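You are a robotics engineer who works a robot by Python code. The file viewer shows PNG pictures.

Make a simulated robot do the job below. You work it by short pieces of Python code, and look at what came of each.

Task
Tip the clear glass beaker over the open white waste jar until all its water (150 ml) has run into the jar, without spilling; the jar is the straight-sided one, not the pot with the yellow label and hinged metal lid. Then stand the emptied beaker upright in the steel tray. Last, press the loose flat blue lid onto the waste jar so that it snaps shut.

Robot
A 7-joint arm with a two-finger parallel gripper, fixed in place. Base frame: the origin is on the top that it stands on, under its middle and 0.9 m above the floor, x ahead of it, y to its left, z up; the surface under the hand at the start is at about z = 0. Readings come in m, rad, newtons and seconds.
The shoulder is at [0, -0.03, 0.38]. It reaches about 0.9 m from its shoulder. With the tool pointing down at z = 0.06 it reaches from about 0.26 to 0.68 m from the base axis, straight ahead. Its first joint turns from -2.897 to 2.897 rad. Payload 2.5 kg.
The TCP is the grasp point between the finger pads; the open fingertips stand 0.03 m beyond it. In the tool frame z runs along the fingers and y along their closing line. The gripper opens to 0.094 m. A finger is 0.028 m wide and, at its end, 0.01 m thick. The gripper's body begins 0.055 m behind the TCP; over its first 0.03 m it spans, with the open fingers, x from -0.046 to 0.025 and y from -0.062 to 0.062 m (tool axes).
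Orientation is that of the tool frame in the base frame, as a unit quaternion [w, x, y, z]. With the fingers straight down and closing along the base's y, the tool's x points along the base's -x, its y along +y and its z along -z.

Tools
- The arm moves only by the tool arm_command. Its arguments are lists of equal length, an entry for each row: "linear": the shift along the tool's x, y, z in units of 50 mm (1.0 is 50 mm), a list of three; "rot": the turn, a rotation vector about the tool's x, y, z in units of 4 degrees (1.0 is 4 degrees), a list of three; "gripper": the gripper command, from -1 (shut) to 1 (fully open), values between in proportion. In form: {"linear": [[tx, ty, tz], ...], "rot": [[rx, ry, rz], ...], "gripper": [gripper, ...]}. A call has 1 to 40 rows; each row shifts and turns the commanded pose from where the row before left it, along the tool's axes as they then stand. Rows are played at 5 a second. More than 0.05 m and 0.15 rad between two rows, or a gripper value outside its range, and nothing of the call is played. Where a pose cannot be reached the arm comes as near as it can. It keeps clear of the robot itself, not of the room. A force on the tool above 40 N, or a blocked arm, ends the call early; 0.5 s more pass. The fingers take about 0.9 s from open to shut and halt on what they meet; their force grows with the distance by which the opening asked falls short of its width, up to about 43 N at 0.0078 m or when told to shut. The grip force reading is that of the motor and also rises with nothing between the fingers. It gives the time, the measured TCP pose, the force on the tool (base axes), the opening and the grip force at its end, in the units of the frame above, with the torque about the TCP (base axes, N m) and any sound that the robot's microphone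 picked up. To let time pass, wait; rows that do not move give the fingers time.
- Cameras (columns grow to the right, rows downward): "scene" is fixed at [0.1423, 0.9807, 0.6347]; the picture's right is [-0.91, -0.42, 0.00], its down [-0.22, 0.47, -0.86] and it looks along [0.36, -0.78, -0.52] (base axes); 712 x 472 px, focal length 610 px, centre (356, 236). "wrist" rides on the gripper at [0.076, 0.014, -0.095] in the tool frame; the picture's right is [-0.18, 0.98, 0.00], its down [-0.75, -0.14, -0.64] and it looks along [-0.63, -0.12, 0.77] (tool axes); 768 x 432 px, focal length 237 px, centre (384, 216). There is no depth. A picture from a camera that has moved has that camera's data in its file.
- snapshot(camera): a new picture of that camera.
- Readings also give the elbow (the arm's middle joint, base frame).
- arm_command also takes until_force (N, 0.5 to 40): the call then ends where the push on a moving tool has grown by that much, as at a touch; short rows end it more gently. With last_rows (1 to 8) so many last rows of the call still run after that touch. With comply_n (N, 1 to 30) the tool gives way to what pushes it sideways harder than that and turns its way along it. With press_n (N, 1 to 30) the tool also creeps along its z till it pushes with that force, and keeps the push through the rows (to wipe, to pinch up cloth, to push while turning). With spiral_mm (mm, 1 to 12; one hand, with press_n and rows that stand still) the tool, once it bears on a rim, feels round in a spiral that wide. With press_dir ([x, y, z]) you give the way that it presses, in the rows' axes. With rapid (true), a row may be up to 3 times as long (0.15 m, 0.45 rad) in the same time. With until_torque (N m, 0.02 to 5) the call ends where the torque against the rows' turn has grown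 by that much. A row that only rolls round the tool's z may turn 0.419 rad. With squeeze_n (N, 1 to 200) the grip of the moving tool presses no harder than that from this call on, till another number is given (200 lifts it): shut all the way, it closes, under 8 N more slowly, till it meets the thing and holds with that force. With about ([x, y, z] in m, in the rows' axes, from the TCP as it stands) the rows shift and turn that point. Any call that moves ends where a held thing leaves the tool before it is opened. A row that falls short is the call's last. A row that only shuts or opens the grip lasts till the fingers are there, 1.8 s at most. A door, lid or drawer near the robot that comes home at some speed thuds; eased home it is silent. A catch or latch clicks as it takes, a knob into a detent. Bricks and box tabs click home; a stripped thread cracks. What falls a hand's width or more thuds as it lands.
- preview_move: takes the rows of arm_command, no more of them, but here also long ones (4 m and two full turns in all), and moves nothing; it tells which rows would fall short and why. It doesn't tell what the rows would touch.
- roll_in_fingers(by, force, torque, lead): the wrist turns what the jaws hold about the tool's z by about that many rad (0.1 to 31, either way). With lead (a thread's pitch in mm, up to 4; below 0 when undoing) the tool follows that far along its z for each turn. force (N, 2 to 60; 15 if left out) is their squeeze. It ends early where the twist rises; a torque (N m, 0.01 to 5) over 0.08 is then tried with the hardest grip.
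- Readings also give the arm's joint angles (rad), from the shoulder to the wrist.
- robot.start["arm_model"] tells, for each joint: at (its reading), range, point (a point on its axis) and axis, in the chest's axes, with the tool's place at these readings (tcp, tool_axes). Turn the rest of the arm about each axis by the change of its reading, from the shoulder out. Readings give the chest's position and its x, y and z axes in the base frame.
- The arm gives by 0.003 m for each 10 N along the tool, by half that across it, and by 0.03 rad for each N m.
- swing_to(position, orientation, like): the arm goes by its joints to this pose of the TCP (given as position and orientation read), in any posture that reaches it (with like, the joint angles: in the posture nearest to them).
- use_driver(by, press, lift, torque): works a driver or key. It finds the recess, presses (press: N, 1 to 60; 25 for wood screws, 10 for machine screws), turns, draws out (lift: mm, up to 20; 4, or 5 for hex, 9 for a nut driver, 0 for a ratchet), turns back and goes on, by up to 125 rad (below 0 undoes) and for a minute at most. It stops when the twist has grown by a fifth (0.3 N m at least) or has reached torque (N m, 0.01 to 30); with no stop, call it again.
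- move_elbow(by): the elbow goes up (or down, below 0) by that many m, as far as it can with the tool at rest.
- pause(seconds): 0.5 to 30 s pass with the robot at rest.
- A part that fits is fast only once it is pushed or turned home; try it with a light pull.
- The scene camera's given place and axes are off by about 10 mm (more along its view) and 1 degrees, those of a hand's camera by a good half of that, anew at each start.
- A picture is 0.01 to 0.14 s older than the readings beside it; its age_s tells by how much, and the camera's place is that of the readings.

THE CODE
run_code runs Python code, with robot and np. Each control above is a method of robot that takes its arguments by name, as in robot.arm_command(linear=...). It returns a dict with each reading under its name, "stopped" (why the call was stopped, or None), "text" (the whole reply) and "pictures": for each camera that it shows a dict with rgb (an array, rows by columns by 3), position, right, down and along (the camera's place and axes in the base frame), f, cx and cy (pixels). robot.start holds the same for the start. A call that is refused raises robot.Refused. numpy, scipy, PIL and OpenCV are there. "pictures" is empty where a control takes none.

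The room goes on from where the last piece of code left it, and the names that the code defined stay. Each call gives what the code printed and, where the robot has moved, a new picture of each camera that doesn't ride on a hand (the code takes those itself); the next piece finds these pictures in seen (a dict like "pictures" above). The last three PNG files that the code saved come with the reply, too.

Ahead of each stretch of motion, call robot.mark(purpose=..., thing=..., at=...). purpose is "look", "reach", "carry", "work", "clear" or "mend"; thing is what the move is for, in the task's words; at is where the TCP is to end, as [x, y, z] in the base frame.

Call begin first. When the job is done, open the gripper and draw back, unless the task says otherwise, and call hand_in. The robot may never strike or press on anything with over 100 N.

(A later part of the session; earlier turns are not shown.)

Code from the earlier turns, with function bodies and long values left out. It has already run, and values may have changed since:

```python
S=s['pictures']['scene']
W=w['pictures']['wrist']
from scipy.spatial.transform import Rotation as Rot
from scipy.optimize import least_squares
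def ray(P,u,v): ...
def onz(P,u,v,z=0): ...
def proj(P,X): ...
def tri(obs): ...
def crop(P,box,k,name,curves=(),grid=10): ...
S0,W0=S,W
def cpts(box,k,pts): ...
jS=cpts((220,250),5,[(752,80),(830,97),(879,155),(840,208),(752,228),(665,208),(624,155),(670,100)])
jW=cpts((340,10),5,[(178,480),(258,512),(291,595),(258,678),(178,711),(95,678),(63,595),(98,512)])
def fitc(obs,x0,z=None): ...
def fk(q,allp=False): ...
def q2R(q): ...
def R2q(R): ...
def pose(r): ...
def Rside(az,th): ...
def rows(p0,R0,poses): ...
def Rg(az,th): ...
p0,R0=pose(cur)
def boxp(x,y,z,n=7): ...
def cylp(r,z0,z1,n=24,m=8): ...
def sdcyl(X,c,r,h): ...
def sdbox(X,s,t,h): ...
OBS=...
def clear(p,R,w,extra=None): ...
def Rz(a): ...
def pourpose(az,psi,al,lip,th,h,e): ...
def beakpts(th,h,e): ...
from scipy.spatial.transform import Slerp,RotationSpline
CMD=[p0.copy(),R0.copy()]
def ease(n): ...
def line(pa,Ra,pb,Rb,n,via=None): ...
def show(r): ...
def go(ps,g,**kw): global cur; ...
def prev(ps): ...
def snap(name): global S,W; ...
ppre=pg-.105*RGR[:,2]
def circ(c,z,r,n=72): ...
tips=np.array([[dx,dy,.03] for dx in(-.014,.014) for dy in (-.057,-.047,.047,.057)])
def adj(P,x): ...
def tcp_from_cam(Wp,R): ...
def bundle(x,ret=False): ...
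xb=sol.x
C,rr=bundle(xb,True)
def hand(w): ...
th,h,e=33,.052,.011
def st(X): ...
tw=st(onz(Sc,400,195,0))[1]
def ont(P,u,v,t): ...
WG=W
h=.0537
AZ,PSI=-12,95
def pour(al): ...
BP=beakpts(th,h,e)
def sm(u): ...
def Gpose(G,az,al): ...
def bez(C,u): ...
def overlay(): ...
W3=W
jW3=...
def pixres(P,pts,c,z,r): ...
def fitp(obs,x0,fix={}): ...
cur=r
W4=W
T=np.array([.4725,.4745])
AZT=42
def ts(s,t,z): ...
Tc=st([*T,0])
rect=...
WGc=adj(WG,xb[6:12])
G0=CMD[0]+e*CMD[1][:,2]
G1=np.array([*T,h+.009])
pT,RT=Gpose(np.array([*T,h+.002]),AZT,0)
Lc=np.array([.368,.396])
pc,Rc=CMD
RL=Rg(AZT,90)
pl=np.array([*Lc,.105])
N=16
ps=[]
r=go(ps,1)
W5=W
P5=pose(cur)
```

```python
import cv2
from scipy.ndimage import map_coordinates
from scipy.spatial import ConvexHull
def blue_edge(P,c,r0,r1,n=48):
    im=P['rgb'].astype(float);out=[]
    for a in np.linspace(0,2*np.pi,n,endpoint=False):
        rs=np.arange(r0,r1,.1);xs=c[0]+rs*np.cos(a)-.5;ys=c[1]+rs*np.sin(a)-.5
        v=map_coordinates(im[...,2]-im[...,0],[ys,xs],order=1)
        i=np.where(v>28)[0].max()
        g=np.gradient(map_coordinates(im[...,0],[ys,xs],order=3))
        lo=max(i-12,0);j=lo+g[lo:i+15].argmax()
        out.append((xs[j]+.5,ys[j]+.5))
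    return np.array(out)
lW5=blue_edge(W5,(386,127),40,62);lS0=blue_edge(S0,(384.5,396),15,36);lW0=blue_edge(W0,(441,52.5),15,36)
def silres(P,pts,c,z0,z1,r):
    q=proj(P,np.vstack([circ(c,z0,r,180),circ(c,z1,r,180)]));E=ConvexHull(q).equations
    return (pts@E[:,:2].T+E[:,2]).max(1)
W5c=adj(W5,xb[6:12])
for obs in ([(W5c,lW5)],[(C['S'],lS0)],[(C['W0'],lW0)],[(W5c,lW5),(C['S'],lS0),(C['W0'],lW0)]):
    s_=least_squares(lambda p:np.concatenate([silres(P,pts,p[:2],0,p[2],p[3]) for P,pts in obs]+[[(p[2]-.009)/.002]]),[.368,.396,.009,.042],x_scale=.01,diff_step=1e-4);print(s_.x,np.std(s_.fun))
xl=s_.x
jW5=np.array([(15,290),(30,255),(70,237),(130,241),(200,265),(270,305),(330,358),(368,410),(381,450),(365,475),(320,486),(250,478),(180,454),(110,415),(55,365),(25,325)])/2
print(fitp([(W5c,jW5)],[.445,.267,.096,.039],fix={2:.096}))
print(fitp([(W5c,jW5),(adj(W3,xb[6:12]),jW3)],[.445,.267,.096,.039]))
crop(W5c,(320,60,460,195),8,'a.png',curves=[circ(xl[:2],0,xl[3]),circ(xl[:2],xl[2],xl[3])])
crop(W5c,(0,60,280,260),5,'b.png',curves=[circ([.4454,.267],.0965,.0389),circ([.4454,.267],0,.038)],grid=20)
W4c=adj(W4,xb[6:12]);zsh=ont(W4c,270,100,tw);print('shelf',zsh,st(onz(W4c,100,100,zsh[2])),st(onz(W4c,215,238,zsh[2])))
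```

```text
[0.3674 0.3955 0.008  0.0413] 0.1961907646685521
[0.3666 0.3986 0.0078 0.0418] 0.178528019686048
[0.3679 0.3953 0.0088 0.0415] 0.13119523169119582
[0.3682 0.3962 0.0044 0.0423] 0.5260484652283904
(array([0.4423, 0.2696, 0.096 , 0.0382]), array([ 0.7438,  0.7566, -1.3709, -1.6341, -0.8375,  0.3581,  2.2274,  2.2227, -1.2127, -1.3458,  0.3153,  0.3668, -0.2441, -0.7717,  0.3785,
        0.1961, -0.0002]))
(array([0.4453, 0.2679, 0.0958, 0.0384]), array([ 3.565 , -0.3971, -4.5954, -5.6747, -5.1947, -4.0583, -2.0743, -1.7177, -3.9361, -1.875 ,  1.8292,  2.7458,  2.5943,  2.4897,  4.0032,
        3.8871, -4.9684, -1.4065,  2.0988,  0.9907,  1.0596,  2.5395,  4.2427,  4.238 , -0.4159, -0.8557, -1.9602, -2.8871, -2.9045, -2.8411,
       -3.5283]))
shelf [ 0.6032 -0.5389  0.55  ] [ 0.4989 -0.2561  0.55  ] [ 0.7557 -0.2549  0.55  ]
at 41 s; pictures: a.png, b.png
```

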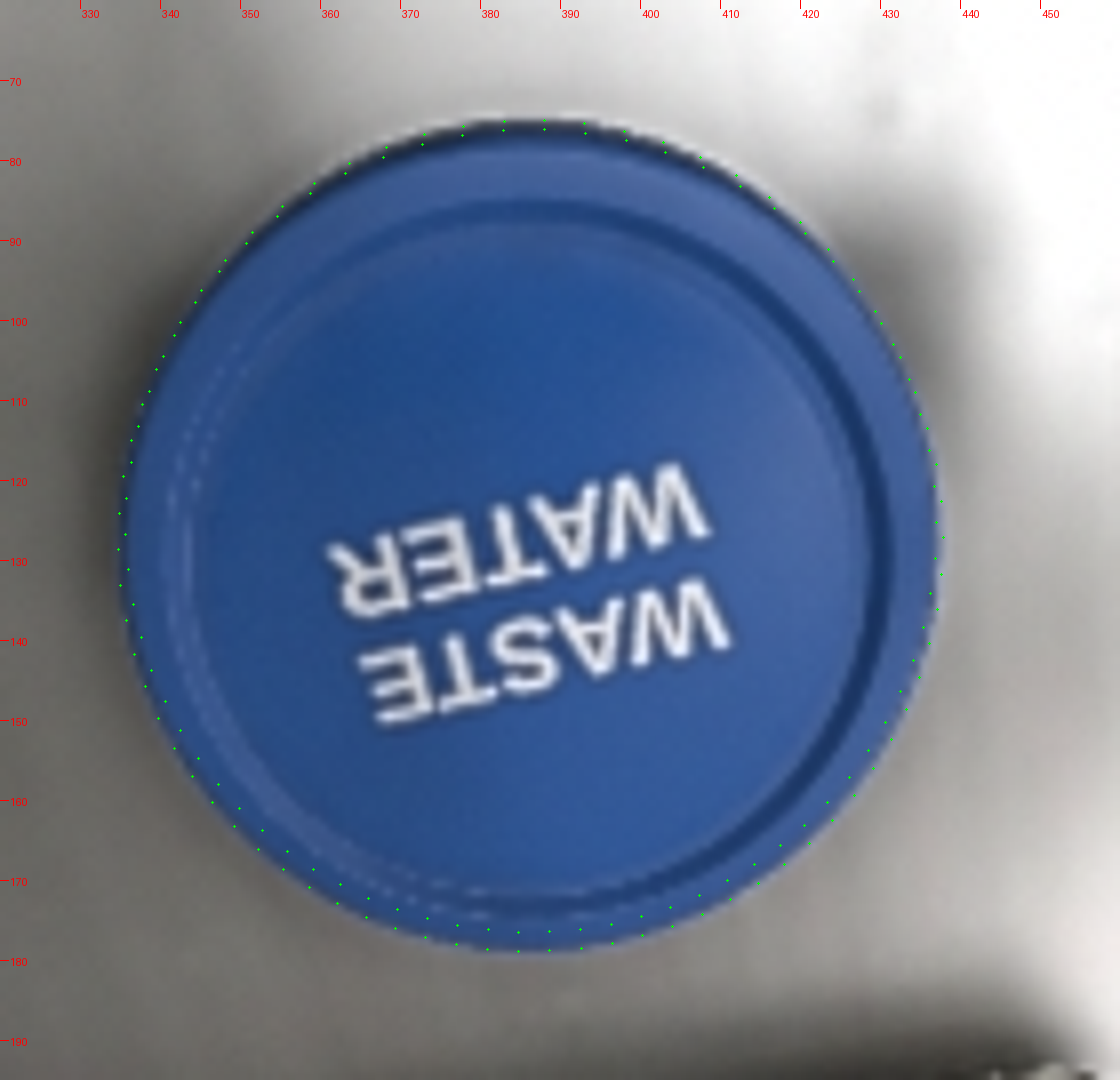

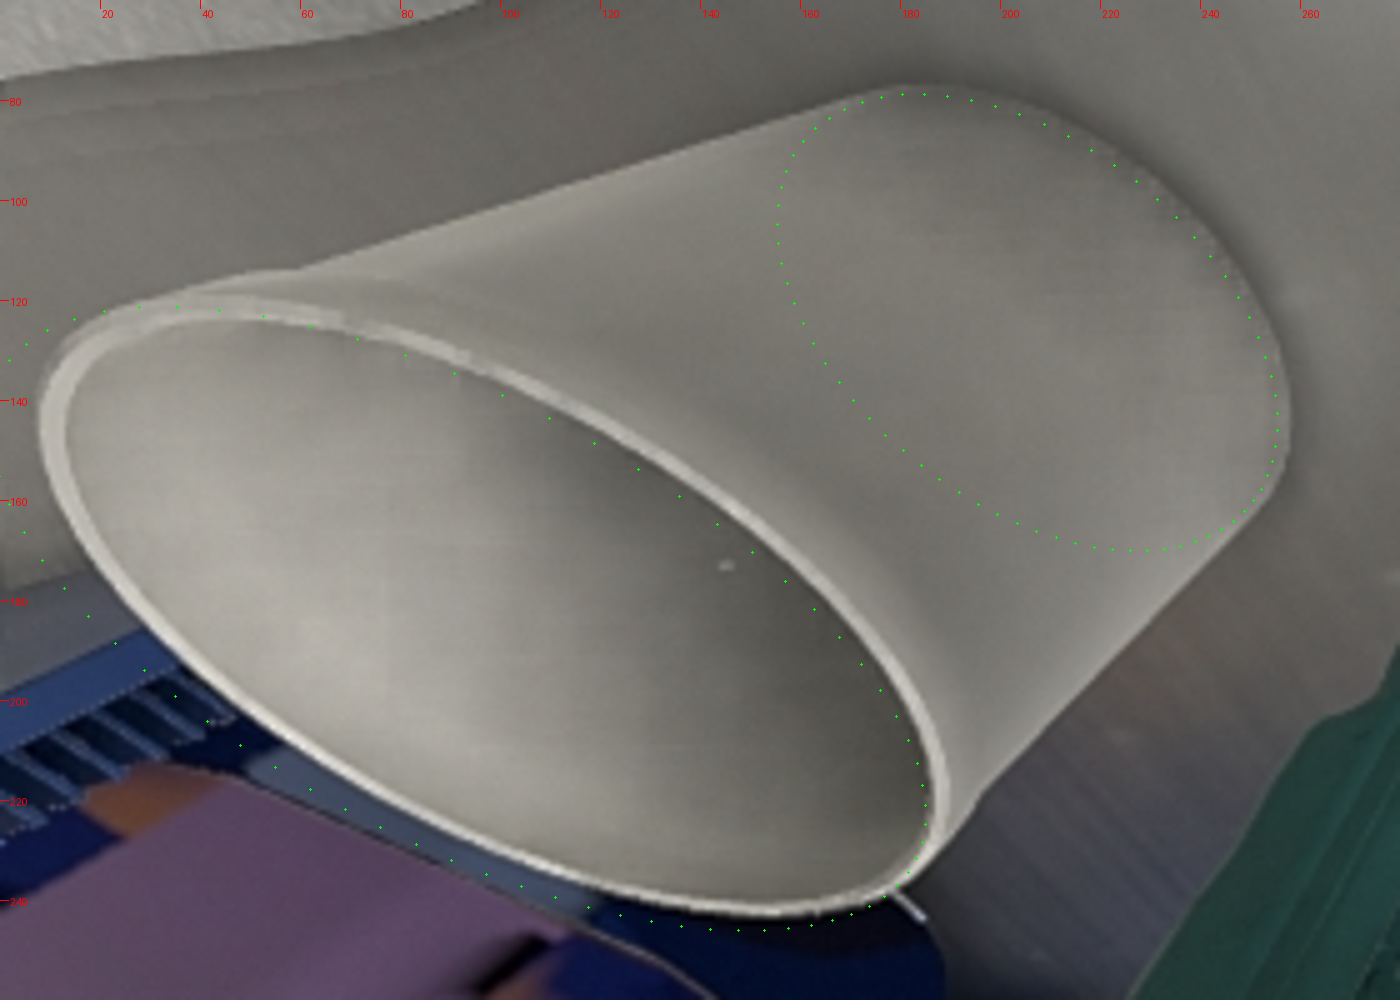

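```python
pf,Rf=fk(np.array(cur['joint angles']));pcam=tcp_from_cam(W5,P5[1]);print(pf,pcam,P5[0],Rf[:,2],P5[1][:,2])
tgt=CMD[0]+np.array([.3674,.3955,.032])-pcam;print(tgt)
robot.mark(purpose='reach',thing='loose flat blue lid',at=tgt.tolist())
r=go(line(CMD[0],CMD[1],tgt,RL,8),1)
snap('at lid');W6=W;S6=S;P6=pose(cur);pc6=tcp_from_cam(W,P6[1]);pf,Rf=fk(np.array(cur['joint angles']));print(pc6,pf,Rf[:,2])
crop(adj(S,xb[:6]),(335,330,445,440),9,'a.png',curves=[tips@P6[1].T+pc6])
crop(adj(W,xb[6:12]),(260,80,520,280),5,'b.png',curves=[tips@P6[1].T+pc6,circ([.3674,.3955],0,.0413),circ([.3674,.3955],.008,.0413)],grid=20)
```

```text
[0.3686 0.3976 0.1047] [0.3689 0.3974 0.1031] [0.3674 0.3978 0.1052] [ 0.0024 -0.0051 -1.    ] [-0.0004 -0.0044 -1.    ]
[0.3665 0.3941 0.0339]
err [ 0.0004 -0.0007 -0.0021] [-0.0056 -0.0021  0.0009]
{'stopped': None, 'clock': 42.8, 'position': [0.3669, 0.3934, 0.0318], 'orientation': [0.0, -0.359, 0.934, -0.003], 'ft_force': [-0.2, 0.5, 0.3], 'ft_torque': [0.01, -0.02, 0.0], 'width': 0.0937, 'finger_force': 0.1, 'joint angles': [-0.597, 1.227, 0.431, 1.386, -0.684, 0.684, 0.581], 'elbow': [0.2856, 0.181, 0.47], "joints allow a turn about the tool's z of": [3.491, -3.84]}
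[0.3665 0.3942 0.0311] [0.3666 0.3938 0.0316] [ 0.0023 -0.0069 -1.    ]
at 43 s; pictures: scene, w.png, a.png, b.png
```

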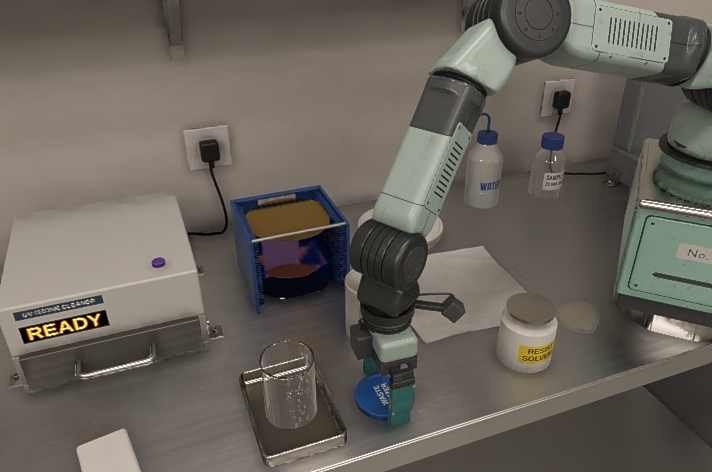

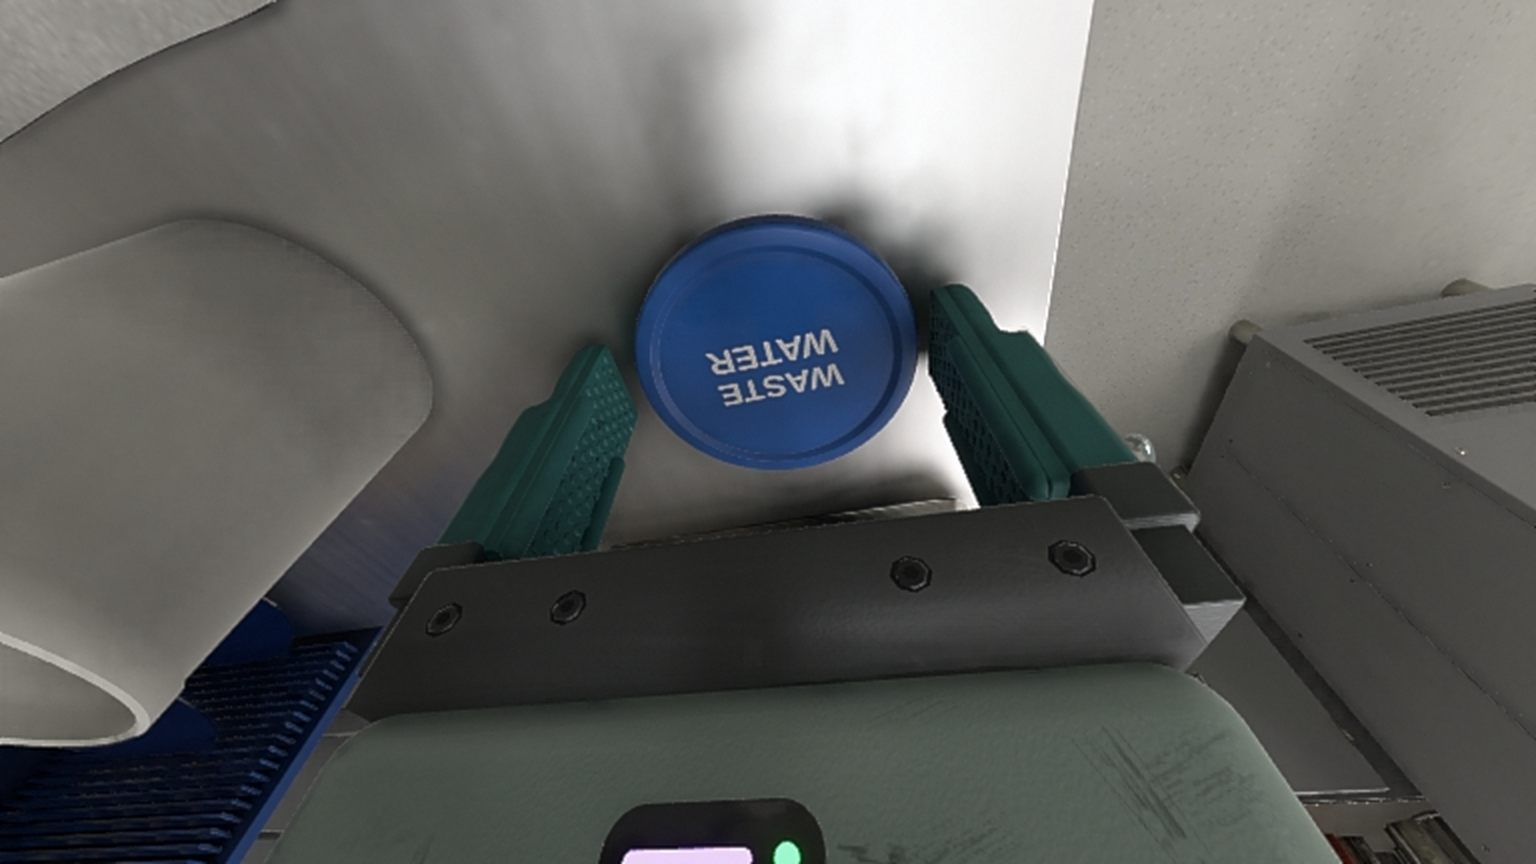

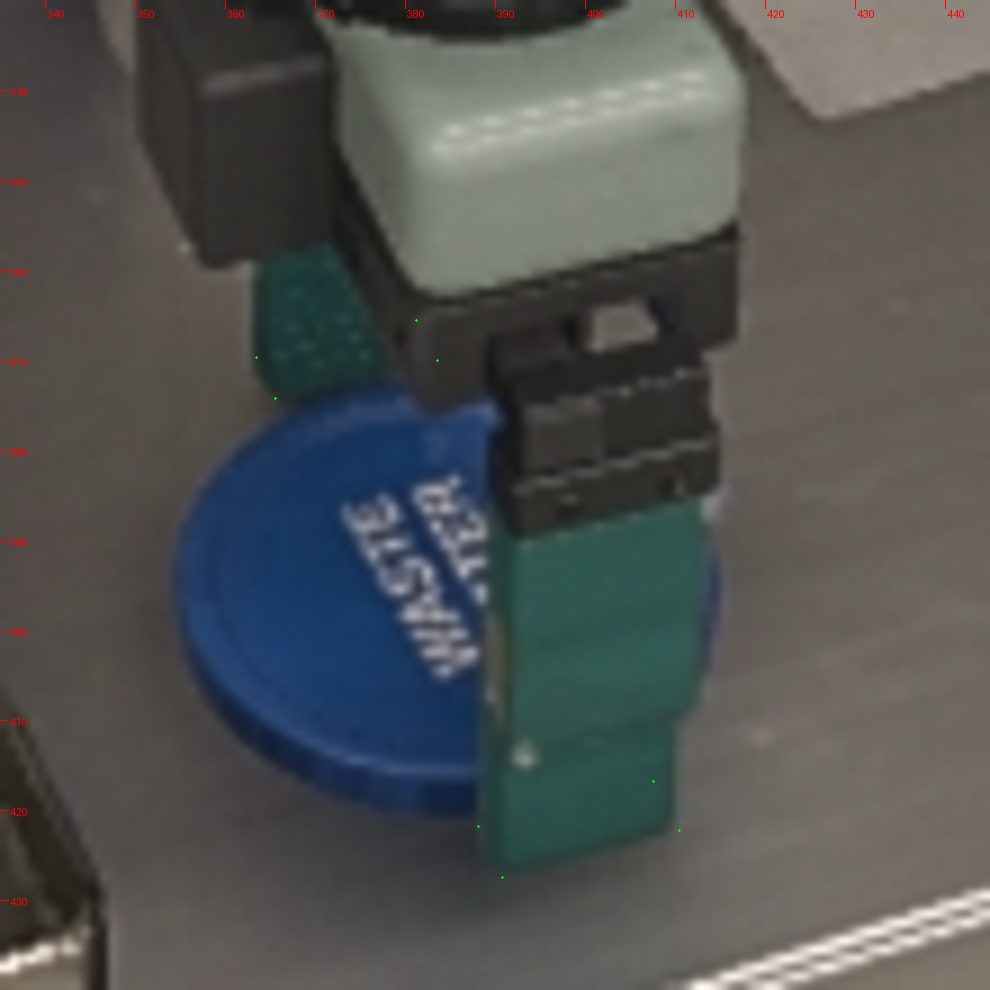

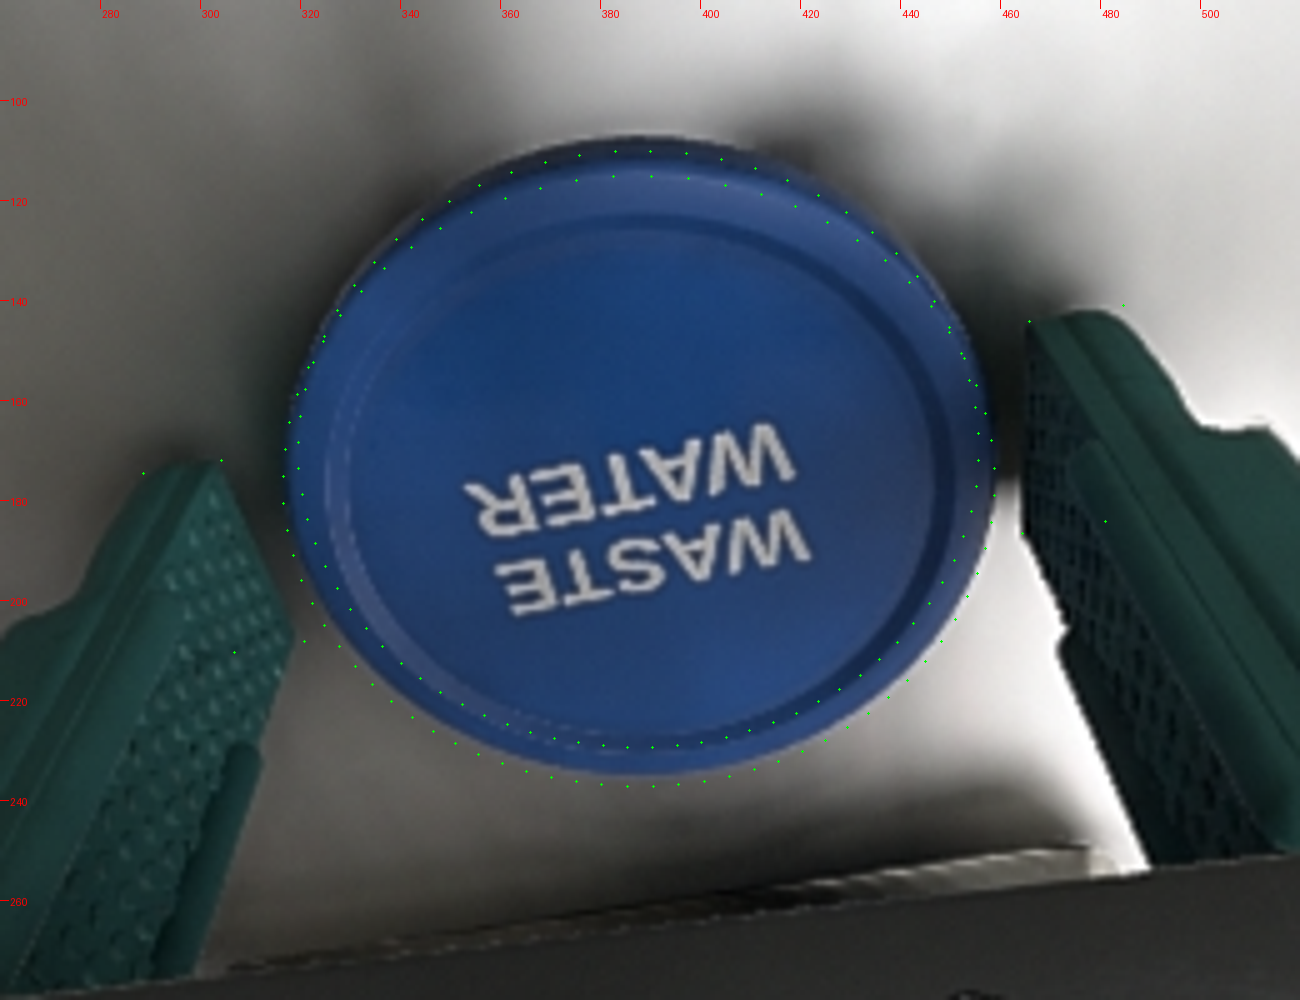

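```python
r=go([(CMD[0],CMD[1])],-1,squeeze_n=32)
def simik(q,ps,wts=np.ones(7)):
    q=np.array(q,float)
    for p,R in ps:
        for it in range(4):
            pf,Rf=fk(q);er=np.concatenate([p-pf,Rot.from_matrix(R@Rf.T).as_rotvec()])
            Jm=np.zeros((6,7))
            for i in range(7):
                q2=q.copy();q2[i]+=1e-5;p2,R2=fk(q2);Jm[:,i]=np.concatenate([p2-pf,Rot.from_matrix(R2@Rf.T).as_rotvec()])/1e-5
            q+=wts*(np.linalg.pinv(Jm*wts)@er)
    return q
print(simik(robot.start['joint angles'],line(p0,R0,ppre,Rg(62,33),36,via=[ppre-.12*Rg(62,33)[:,2]+[0,0,.05]])),[-0.705, 1.225, 0.129, 1.309, -0.574, -0.393, 0.25])
print(simik([-1.299, 1.395, -0.668, 1.531, -0.099, -0.611, 0.848],ps),[-0.559, 1.091, 0.496, 1.436, -0.649, 0.784, 0.564])
print(simik([-0.559, 1.091, 0.496, 1.436, -0.649, 0.784, 0.564],line(pl,RL,P6[0],RL,8)),cur['joint angles'])
pj=np.array([.4445,.268,.158])
for az in (42,30,10,60):
    pp=line(CMD[0],CMD[1],pj,Rg(az,90),30,via=[CMD[0]+[0,0,.17],pj+[-.02,.03,.04]])
    q=simik(cur['joint angles'],pp);print(az,q,st(fk(q,True)[2][3]))
print(st(cur['elbow']))
```

```text
err [ 0.0004 -0.0006 -0.0021] [-0.0056 -0.0021  0.0009]
{'stopped': None, 'clock': 44.1, 'position': [0.3669, 0.3935, 0.0318], 'orientation': [0.0, -0.359, 0.934, -0.003], 'ft_force': [0.5, -0.7, 0.2], 'mean force': [0.03, -0.01, 0.07], 'ft_torque': [0.01, 0.01, 0.0], 'width': 0.0856, 'finger_force': 25.4, 'joint angles': [-0.597, 1.227, 0.431, 1.386, -0.684, 0.684, 0.581], 'elbow': [0.2856, 0.181, 0.47], "joints allow a turn about the tool's z of": [3.491, -3.84]}
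[-0.7093  1.2204  0.1232  1.3152 -0.5696 -0.3947  0.2521] [-0.705, 1.225, 0.129, 1.309, -0.574, -0.393, 0.25]
[-0.513   1.1078  0.5679  1.4466 -0.7309  0.8049  0.6136] [-0.559, 1.091, 0.496, 1.436, -0.649, 0.784, 0.564]
[-0.5867  1.2278  0.4421  1.3906 -0.6946  0.6806  0.5862] [-0.597, 1.227, 0.431, 1.386, -0.684, 0.684, 0.581]
42 [-0.2385  0.9342  0.5344  1.5982 -0.6185  0.7841  0.3107] [ 0.2561 -0.1679  0.5712]
30 [-0.2674  0.9213  0.4882  1.5982 -0.5678  0.7676  0.4851] [ 0.2578 -0.1601  0.5746]
10 [-0.3175  0.9022  0.4097  1.5982 -0.48    0.743   0.7722] [ 0.2605 -0.147   0.5795]
60 [-0.1971  0.9557  0.6021  1.5982 -0.6916  0.8112  0.0458] [ 0.2537 -0.1793  0.5656]
[ 0.3299 -0.074   0.47  ]
at 44 s; pictures: scene
```

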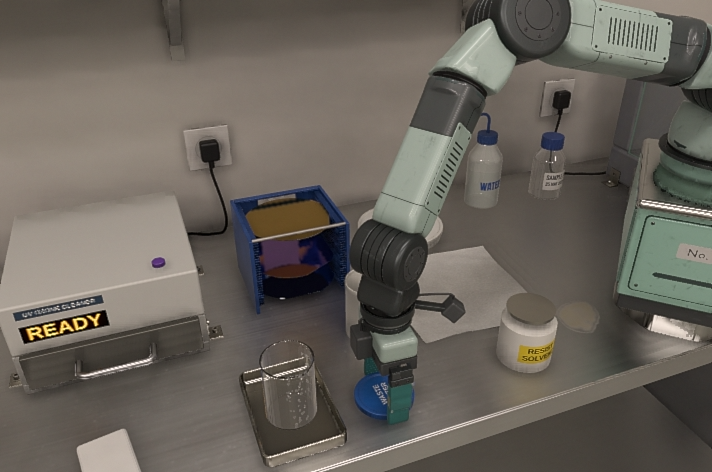

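```python
RJ=Rg(5,90);pj=np.array([.4445,.2685,.152])
pc=CMD[0].copy()
ps=line(pc,CMD[1],pj,RJ,18,via=[pc+[0,0,.08],pc+[0,0,.17],pj+[0,0,.05]])
lidp=cylp(.042,.023,.031,36,2)
print([clear(p,R,.085,lidp)[0] for p,R in ps]);prev(ps)
robot.mark(purpose='carry',thing='loose flat blue lid, onto the waste jar',at=[.4445,.268,.127])
r=go(ps,-1)
snap('over jar');W7=W;S7=S;P7=pose(cur);pc7=tcp_from_cam(W,P7[1]);pf,Rf=fk(np.array(cur['joint angles']));print(pc7,pf,Rf[:,2],st(cur['elbow']))
crop(adj(S,xb[:6]),(320,200,430,350),7,'a.png',curves=[tips@P7[1].T+pc7])
```

```text
[(6, 'beak', 'table'), (14, 'beak', 'table'), (27, 'beak', 'table'), (41, 'beak', 'tray'), (47, 'fing', 'jar'), (44, 'fing', 'jar'), (41, 'fing', 'jar'), (38, 'fing', 'jar'), (42, 'fing', 'jar'), (49, 'beak', 'jar'), (54, 'beak', 'jar'), (55, 'beak', 'jar'), (51, 'beak', 'jar'), (45, 'beak', 'jar'), (38, 'beak', 'jar'), (31, 'beak', 'jar'), (26, 'beak', 'jar'), (24, 'beak', 'jar')]
18 rows; max step 0.0220981897467751 0.05359286050191095 every row is in reach
err [-0.0002  0.0013 -0.0001] [-0.006  -0.0003  0.0028]
{'stopped': None, 'clock': 48.1, 'position': [0.4443, 0.2698, 0.1519], 'orientation': [0.0, -0.045, 0.999, -0.003], 'ft_force': [-0.7, 0.1, -0.1], 'ft_torque': [-0.02, -0.02, -0.01], 'width': 0.0856, 'finger_force': 25.8, 'joint angles': [-0.344, 0.911, 0.379, 1.59, -0.459, 0.735, 0.848], 'elbow': [0.2885, 0.0871, 0.5769], "joints allow a turn about the tool's z of": [3.142, -4.363]}
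[0.4451 0.2708 0.1521] [0.444  0.27   0.1519] [-0.0007 -0.0066 -1.    ] [ 0.2656 -0.1424  0.5769]
at 48 s; pictures: scene, s.png, w.png, a.png
```

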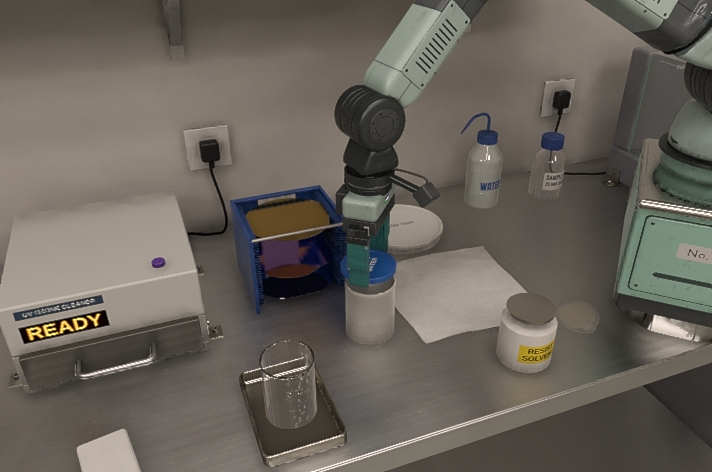

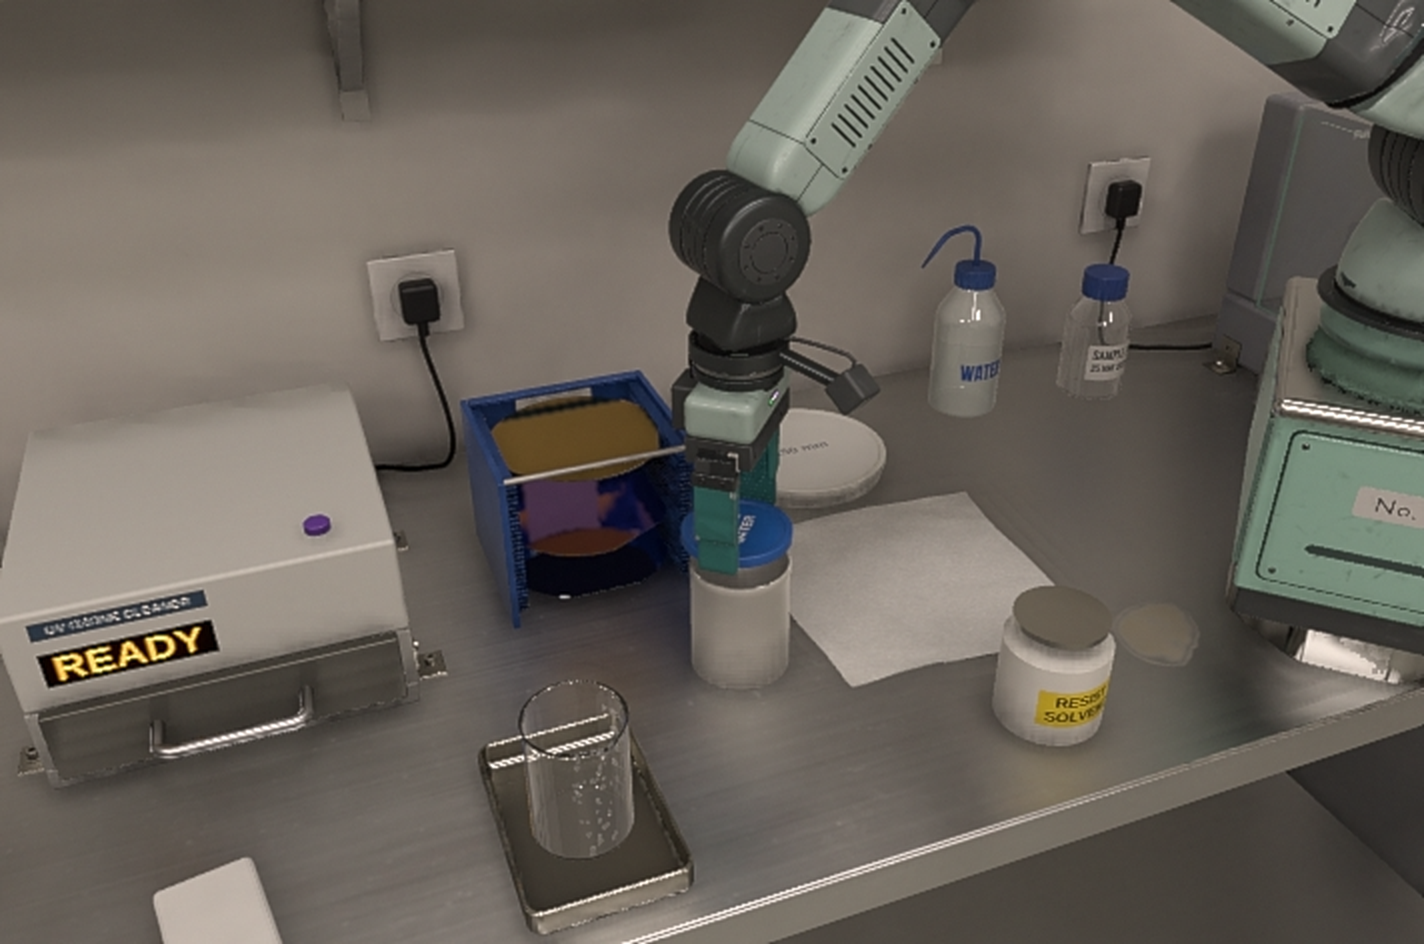

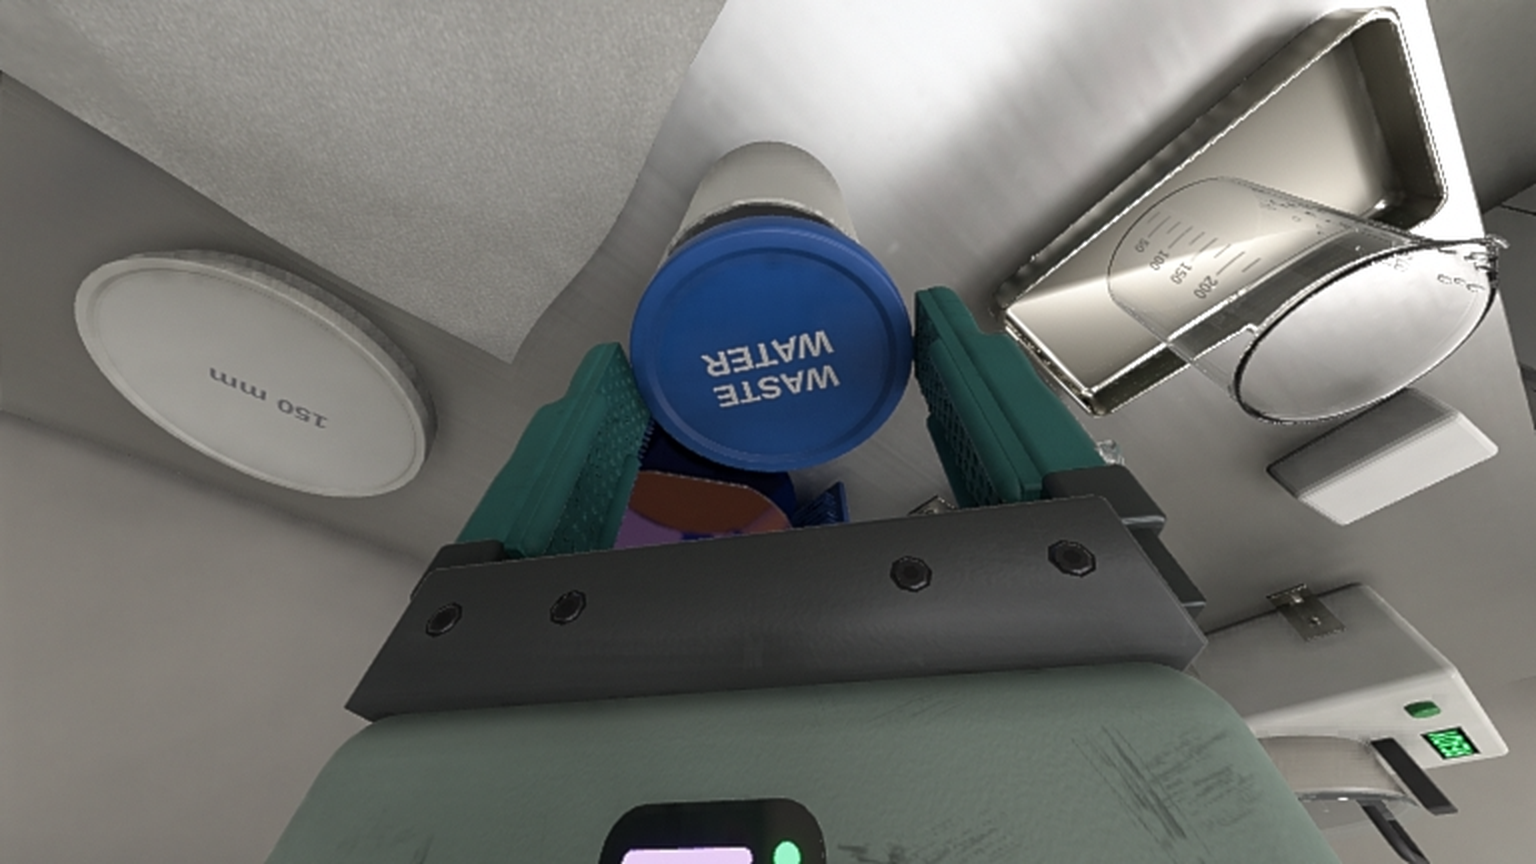

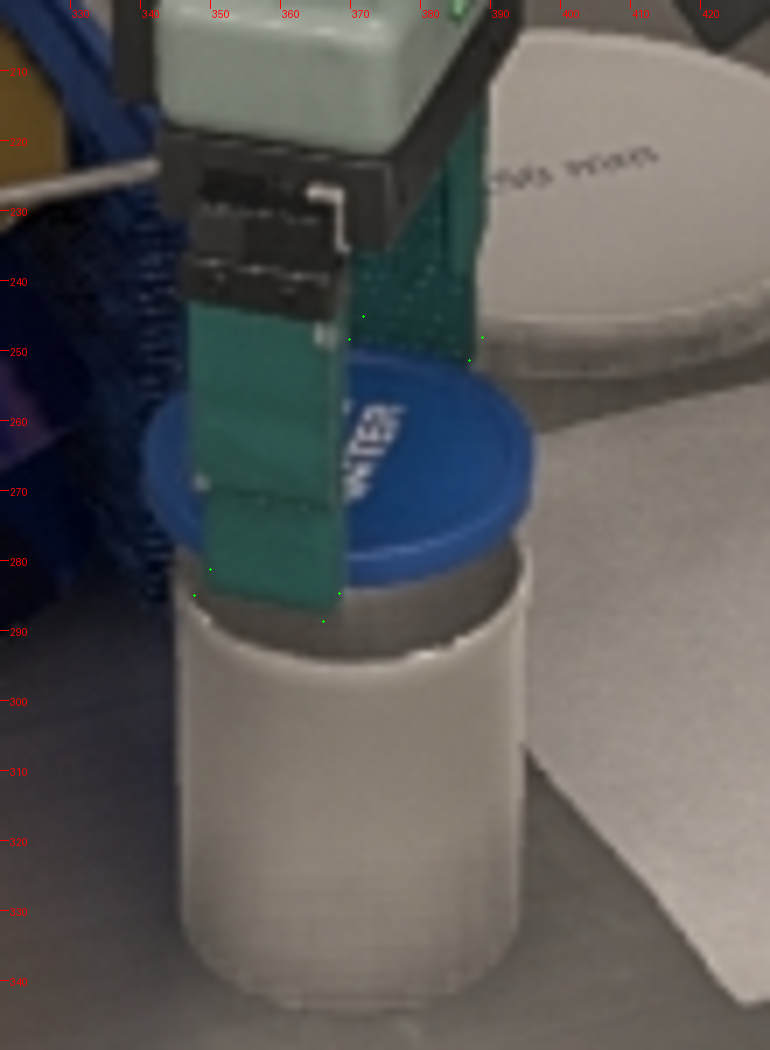

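```python
W7c=adj(W7,xb[6:12]);S7c=adj(S7,xb[:6])
def blue_edge2(P,c,r0,r1,angs):
    im=P['rgb'].astype(float);out=[]
    for a in np.radians(angs):
        rs=np.arange(r0,r1,.1);xs=c[0]+rs*np.cos(a)-.5;ys=c[1]+rs*np.sin(a)-.5
        v=map_coordinates(im[...,2]-im[...,1],[ys,xs],order=1)
        i=np.where(v>16)[0].max()
        g=np.gradient(map_coordinates(im[...,0],[ys,xs],order=3))
        lo=max(i-12,0);j=lo+g[lo:i+15].argmax()
        out.append((xs[j]+.5,ys[j]+.5))
    return np.array(out)
lW7=blue_edge2(W7,(386,171),55,78,list(range(200,335,8))+list(range(28,70,8)))
lS7=blue_edge2(S7,(368,267),10,33,[-45,-35,-25,-15,-5,5,15,30,40,50,60,70,150,158])
zl=pc7[2]-.0312
for obs in ([(W7c,lW7)],[(S7c,lS7)]):
    s_=least_squares(lambda p:np.concatenate([silres(P,pts,p[:2],zl,zl+.008,p[2]) for P,pts in obs]+[[(p[2]-.0416)/.0005]]),[.445,.27,.042],x_scale=.01,diff_step=1e-4);print('lid',s_.x,np.round(s_.fun,1))
    if obs[0][0] is W7c: xl=s_.x
    else: xls=s_.x
for z in(.094,.095,.096): print('jar S',fitp([(S7c,jS)],[.445,.267,z,.039],fix={2:z})[0],'W0',fitp([(C['W0'],jW)],[.445,.267,z,.039],fix={2:z})[0])
crop(W7c,(305,60,465,160),9,'a.png',curves=[circ(xl[:2],zl,xl[2]),circ([.4445,.268],.095,.0388),circ([.4445,.268],0,.038)])
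crop(S7c,(330,240,410,310),14,'b.png',curves=[circ(xls[:2],zl,xls[2]),circ(xls[:2],zl+.008,xls[2]),circ([.4445,.268],.095,.0388)])
```

```text
lid [0.4452 0.2706 0.0409] [ 0.9  0.   0.6 -1.  -0.5 -0.6 -0.7 -0.5 -0.6 -0.7  1.7 -0.5  2.   0.2 -0.2 -0.2 -0.2 -0.5 -0.5 -0.2 -0.2 -0.2  0.1 -1.3]
lid [0.4467 0.2779 0.0431] [ 1.7  0.7  0.7  1.1  0.9  0.8  0.4  0.7 -0.5 -0.7 -1.  -0.9  3.1  3.1  2.9]
jar S [0.4442 0.2682 0.094  0.039 ] W0 [0.4452 0.2674 0.094  0.0395]
jar S [0.4436 0.2695 0.095  0.039 ] W0 [0.4448 0.2675 0.095  0.0394]
jar S [0.4431 0.2708 0.096  0.0389] W0 [0.4445 0.2676 0.096  0.0393]
at 48 s; pictures: a.png, b.png
```

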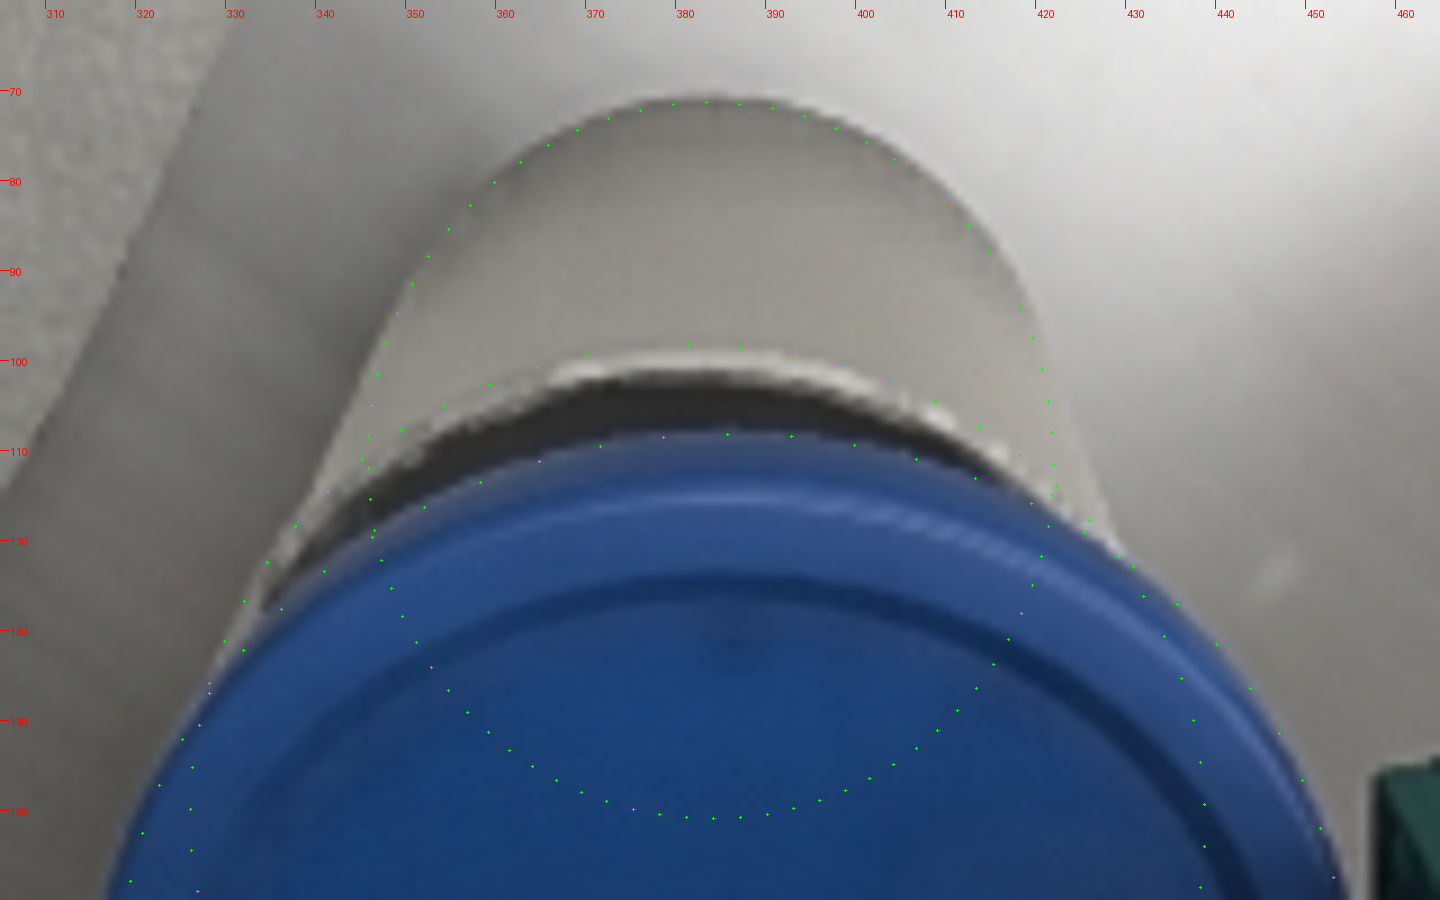

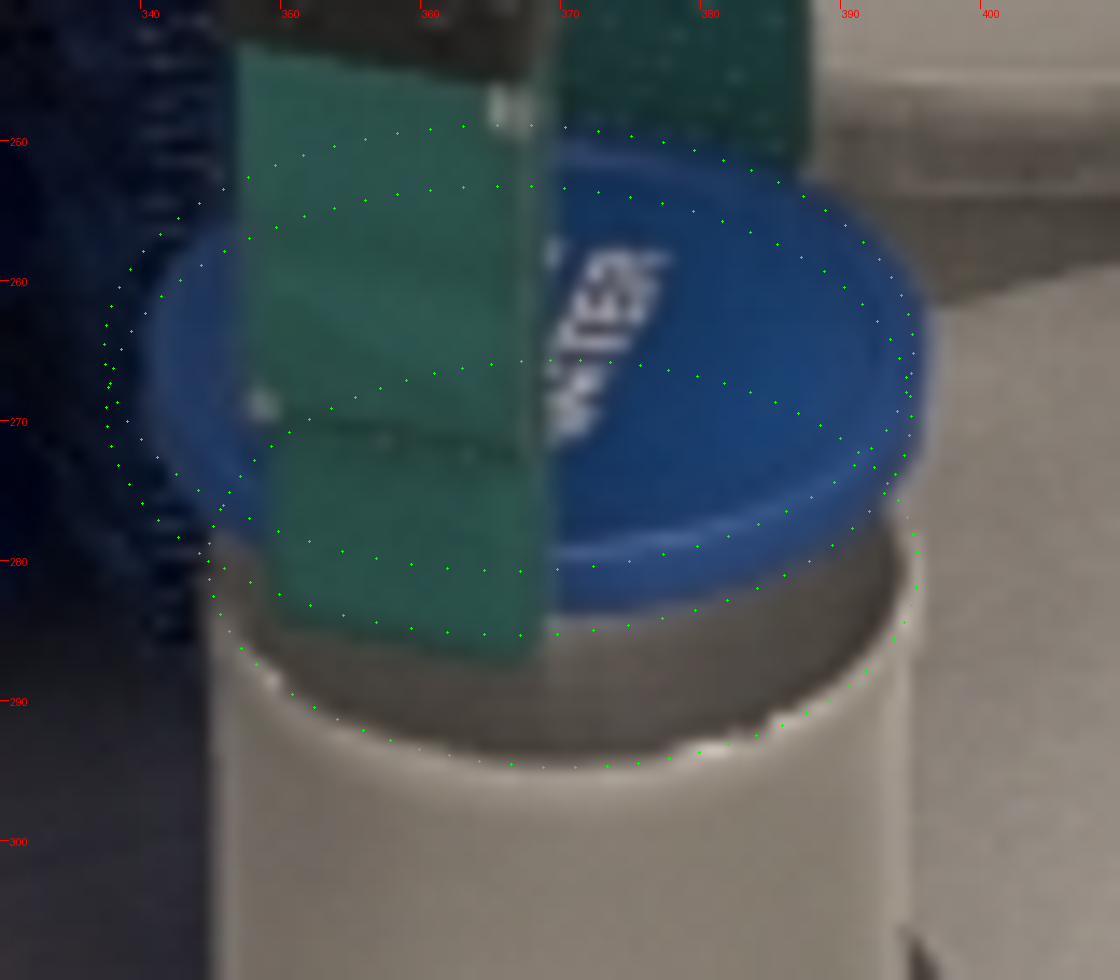

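```python
lS7=cpts((330,240),14,[(139,350),(160,272),(220,212),(600,140),(700,150),(820,190),(900,262),(933,350),(915,450),(860,520),(760,575),(650,607),(570,614),(215,535),(160,455)])
jS7=cpts((330,240),14,[(206,565),(225,635),(300,712),(420,760),(560,778),(700,762),(830,705),(905,630),(921,565)])
lW7=np.vstack([cpts((305,60),9,[(105,895),(150,765),(250,635),(380,530),(520,463),(720,428),(900,455),(1050,520),(1180,605),(1290,745),(1348,890)]),np.array([(665,431),(715,461),(775,471),(830,459),(880,426)])/2])
jW7=cpts((305,60),9,[(265,600),(350,503),(450,437),(560,391),(700,370),(830,385),(930,427),(1020,487)])  # inner edge of rim
jB7=cpts((305,60),9,[(420,258),(490,182),(600,115),(710,95),(820,112),(930,172),(1010,260)])
def fl(obs):
    s_=least_squares(lambda p:np.concatenate([silres(P,pts,p[:2],p[3],p[3]+.008,p[2]) for P,pts in obs]+[[(p[2]-.042)/.001,(p[3]-zl)/.001]]),[.445,.27,.042,zl],x_scale=.01,diff_step=1e-4);print('lid',s_.x,np.round(s_.fun,1));return s_.x
a=fl([(W7c,lW7)]);b=fl([(S7c,lS7)]);c=fl([(W7c,lW7),(S7c,lS7)])
print('jar S',fitp([(S7c,np.vstack([jS7,jS]))],[.445,.267,.095,.039],fix={2:.095}))
print('jar W inner',fitp([(W7c,jW7)],[.445,.267,.095,.037],fix={2:.095,3:.0368}))
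print('jar W base',fitp([(W7c,jB7)],[.445,.267,.001,.037],fix={2:.001,3:.0384}))
print('lid in W6',least_squares(lambda p:silres(adj(W6,xb[6:12]),blue_edge(W6,(388,171),55,76)[5:20].tolist()+blue_edge(W6,(388,171),55,76)[28:45].tolist()@np.eye(2) if False else np.vstack([blue_edge(W6,(388,171),55,76)[5:20],blue_edge(W6,(388,171),55,76)[28:45]]),p[:2],0,.008,p[2]),[.367,.395,.042],x_scale=.01,diff_step=1e-4).x,pc6)
```

```text
lid [0.4453 0.2702 0.0412 0.1205] [-0.2  0.8 -0.4 -0.6 -0.2  0.3 -0.2 -0.7  0.3  0.8  0.3  0.4 -0.  -0.1 -0.6 -0.6 -0.8 -0.3]
lid [0.4449 0.2755 0.0418 0.1208] [ 0.2  0.1 -0.1 -0.9 -0.3  0.2  0.1  0.5 -0.  -0.2 -0.4 -0.3 -0.4  0.5 -0.3 -0.2 -0. ]
lid [0.4468 0.2701 0.042  0.1181] [-0.   1.  -0.3 -0.4 -0.1  0.3 -0.2 -0.8  0.2  0.6  0.1  0.6  0.1 -0.  -0.6 -0.7  0.5  0.  -0.4 -1.4 -0.9 -0.3 -0.4  0.3  0.   0.2  0.1  0.3  0.2
  1.1  0.2  0.  -2.8]
jar S (array([0.4438, 0.2695, 0.095 , 0.0389]), array([-0.0513,  0.017 , -0.171 , -0.0479, -0.0394,  0.0512,  0.3276,  0.1272, -0.0905, -0.2813, -0.1021, -0.0752, -0.0784, -0.0651, -0.0272,
        0.0394,  0.4231, -0.    ]))
jar W inner (array([0.444 , 0.268 , 0.095 , 0.0368]), array([-0.7987, -0.0335,  0.6287,  0.4559,  0.0372, -0.3697, -0.1067, -0.1673,  0.0128,  0.0526]))
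jar W base (array([0.444 , 0.2685, 0.001 , 0.0384]), array([-0.3857,  0.1549,  0.0597,  0.0949,  0.0894,  0.007 , -0.2717,  0.0039,  0.0246]))
lid in W6 [0.3659 0.3953 0.0405] [0.3665 0.3942 0.0311]
at 48 s; pictures: none, as the robot has not moved
```

```python
tgt=CMD[0]+np.array([-.0021,-.0022,-.0205])
r=go(line(CMD[0],CMD[1],tgt,CMD[1],5),-1)
snap('near rim');W8=W;S8=S;P8=pose(cur);pc8=tcp_from_cam(W,P8[1]);print(pc8,fk(np.array(cur['joint angles']))[0])
crop(adj(W,xb[6:12]),(305,60,465,160),9,'a.png',curves=[circ([.444,.2685],.001,.0384),circ([.444,.268],.088,.0392)])
crop(adj(S,xb[6:12]),(330,250,410,320),14,'b.png')
```

```text
err [-0.0018  0.0013  0.0016] [-0.006  -0.0003  0.0028]
{'stopped': None, 'clock': 49.4, 'position': [0.4406, 0.2676, 0.1331], 'orientation': [0.0, -0.045, 0.999, -0.003], 'ft_force': [-0.3, 0.5, -0.1], 'ft_torque': [-0.07, 0.0, 0.0], 'width': 0.0856, 'finger_force': 25.8, 'joint angles': [-0.354, 0.941, 0.36, 1.599, -0.471, 0.693, 0.857], 'elbow': [0.2929, 0.0926, 0.5691], "joints allow a turn about the tool's z of": [3.316, -4.363]}
[0.4412 0.269  0.1325] [0.4417 0.268  0.1324]
at 49 s; pictures: scene, w.png, a.png, b.png
```

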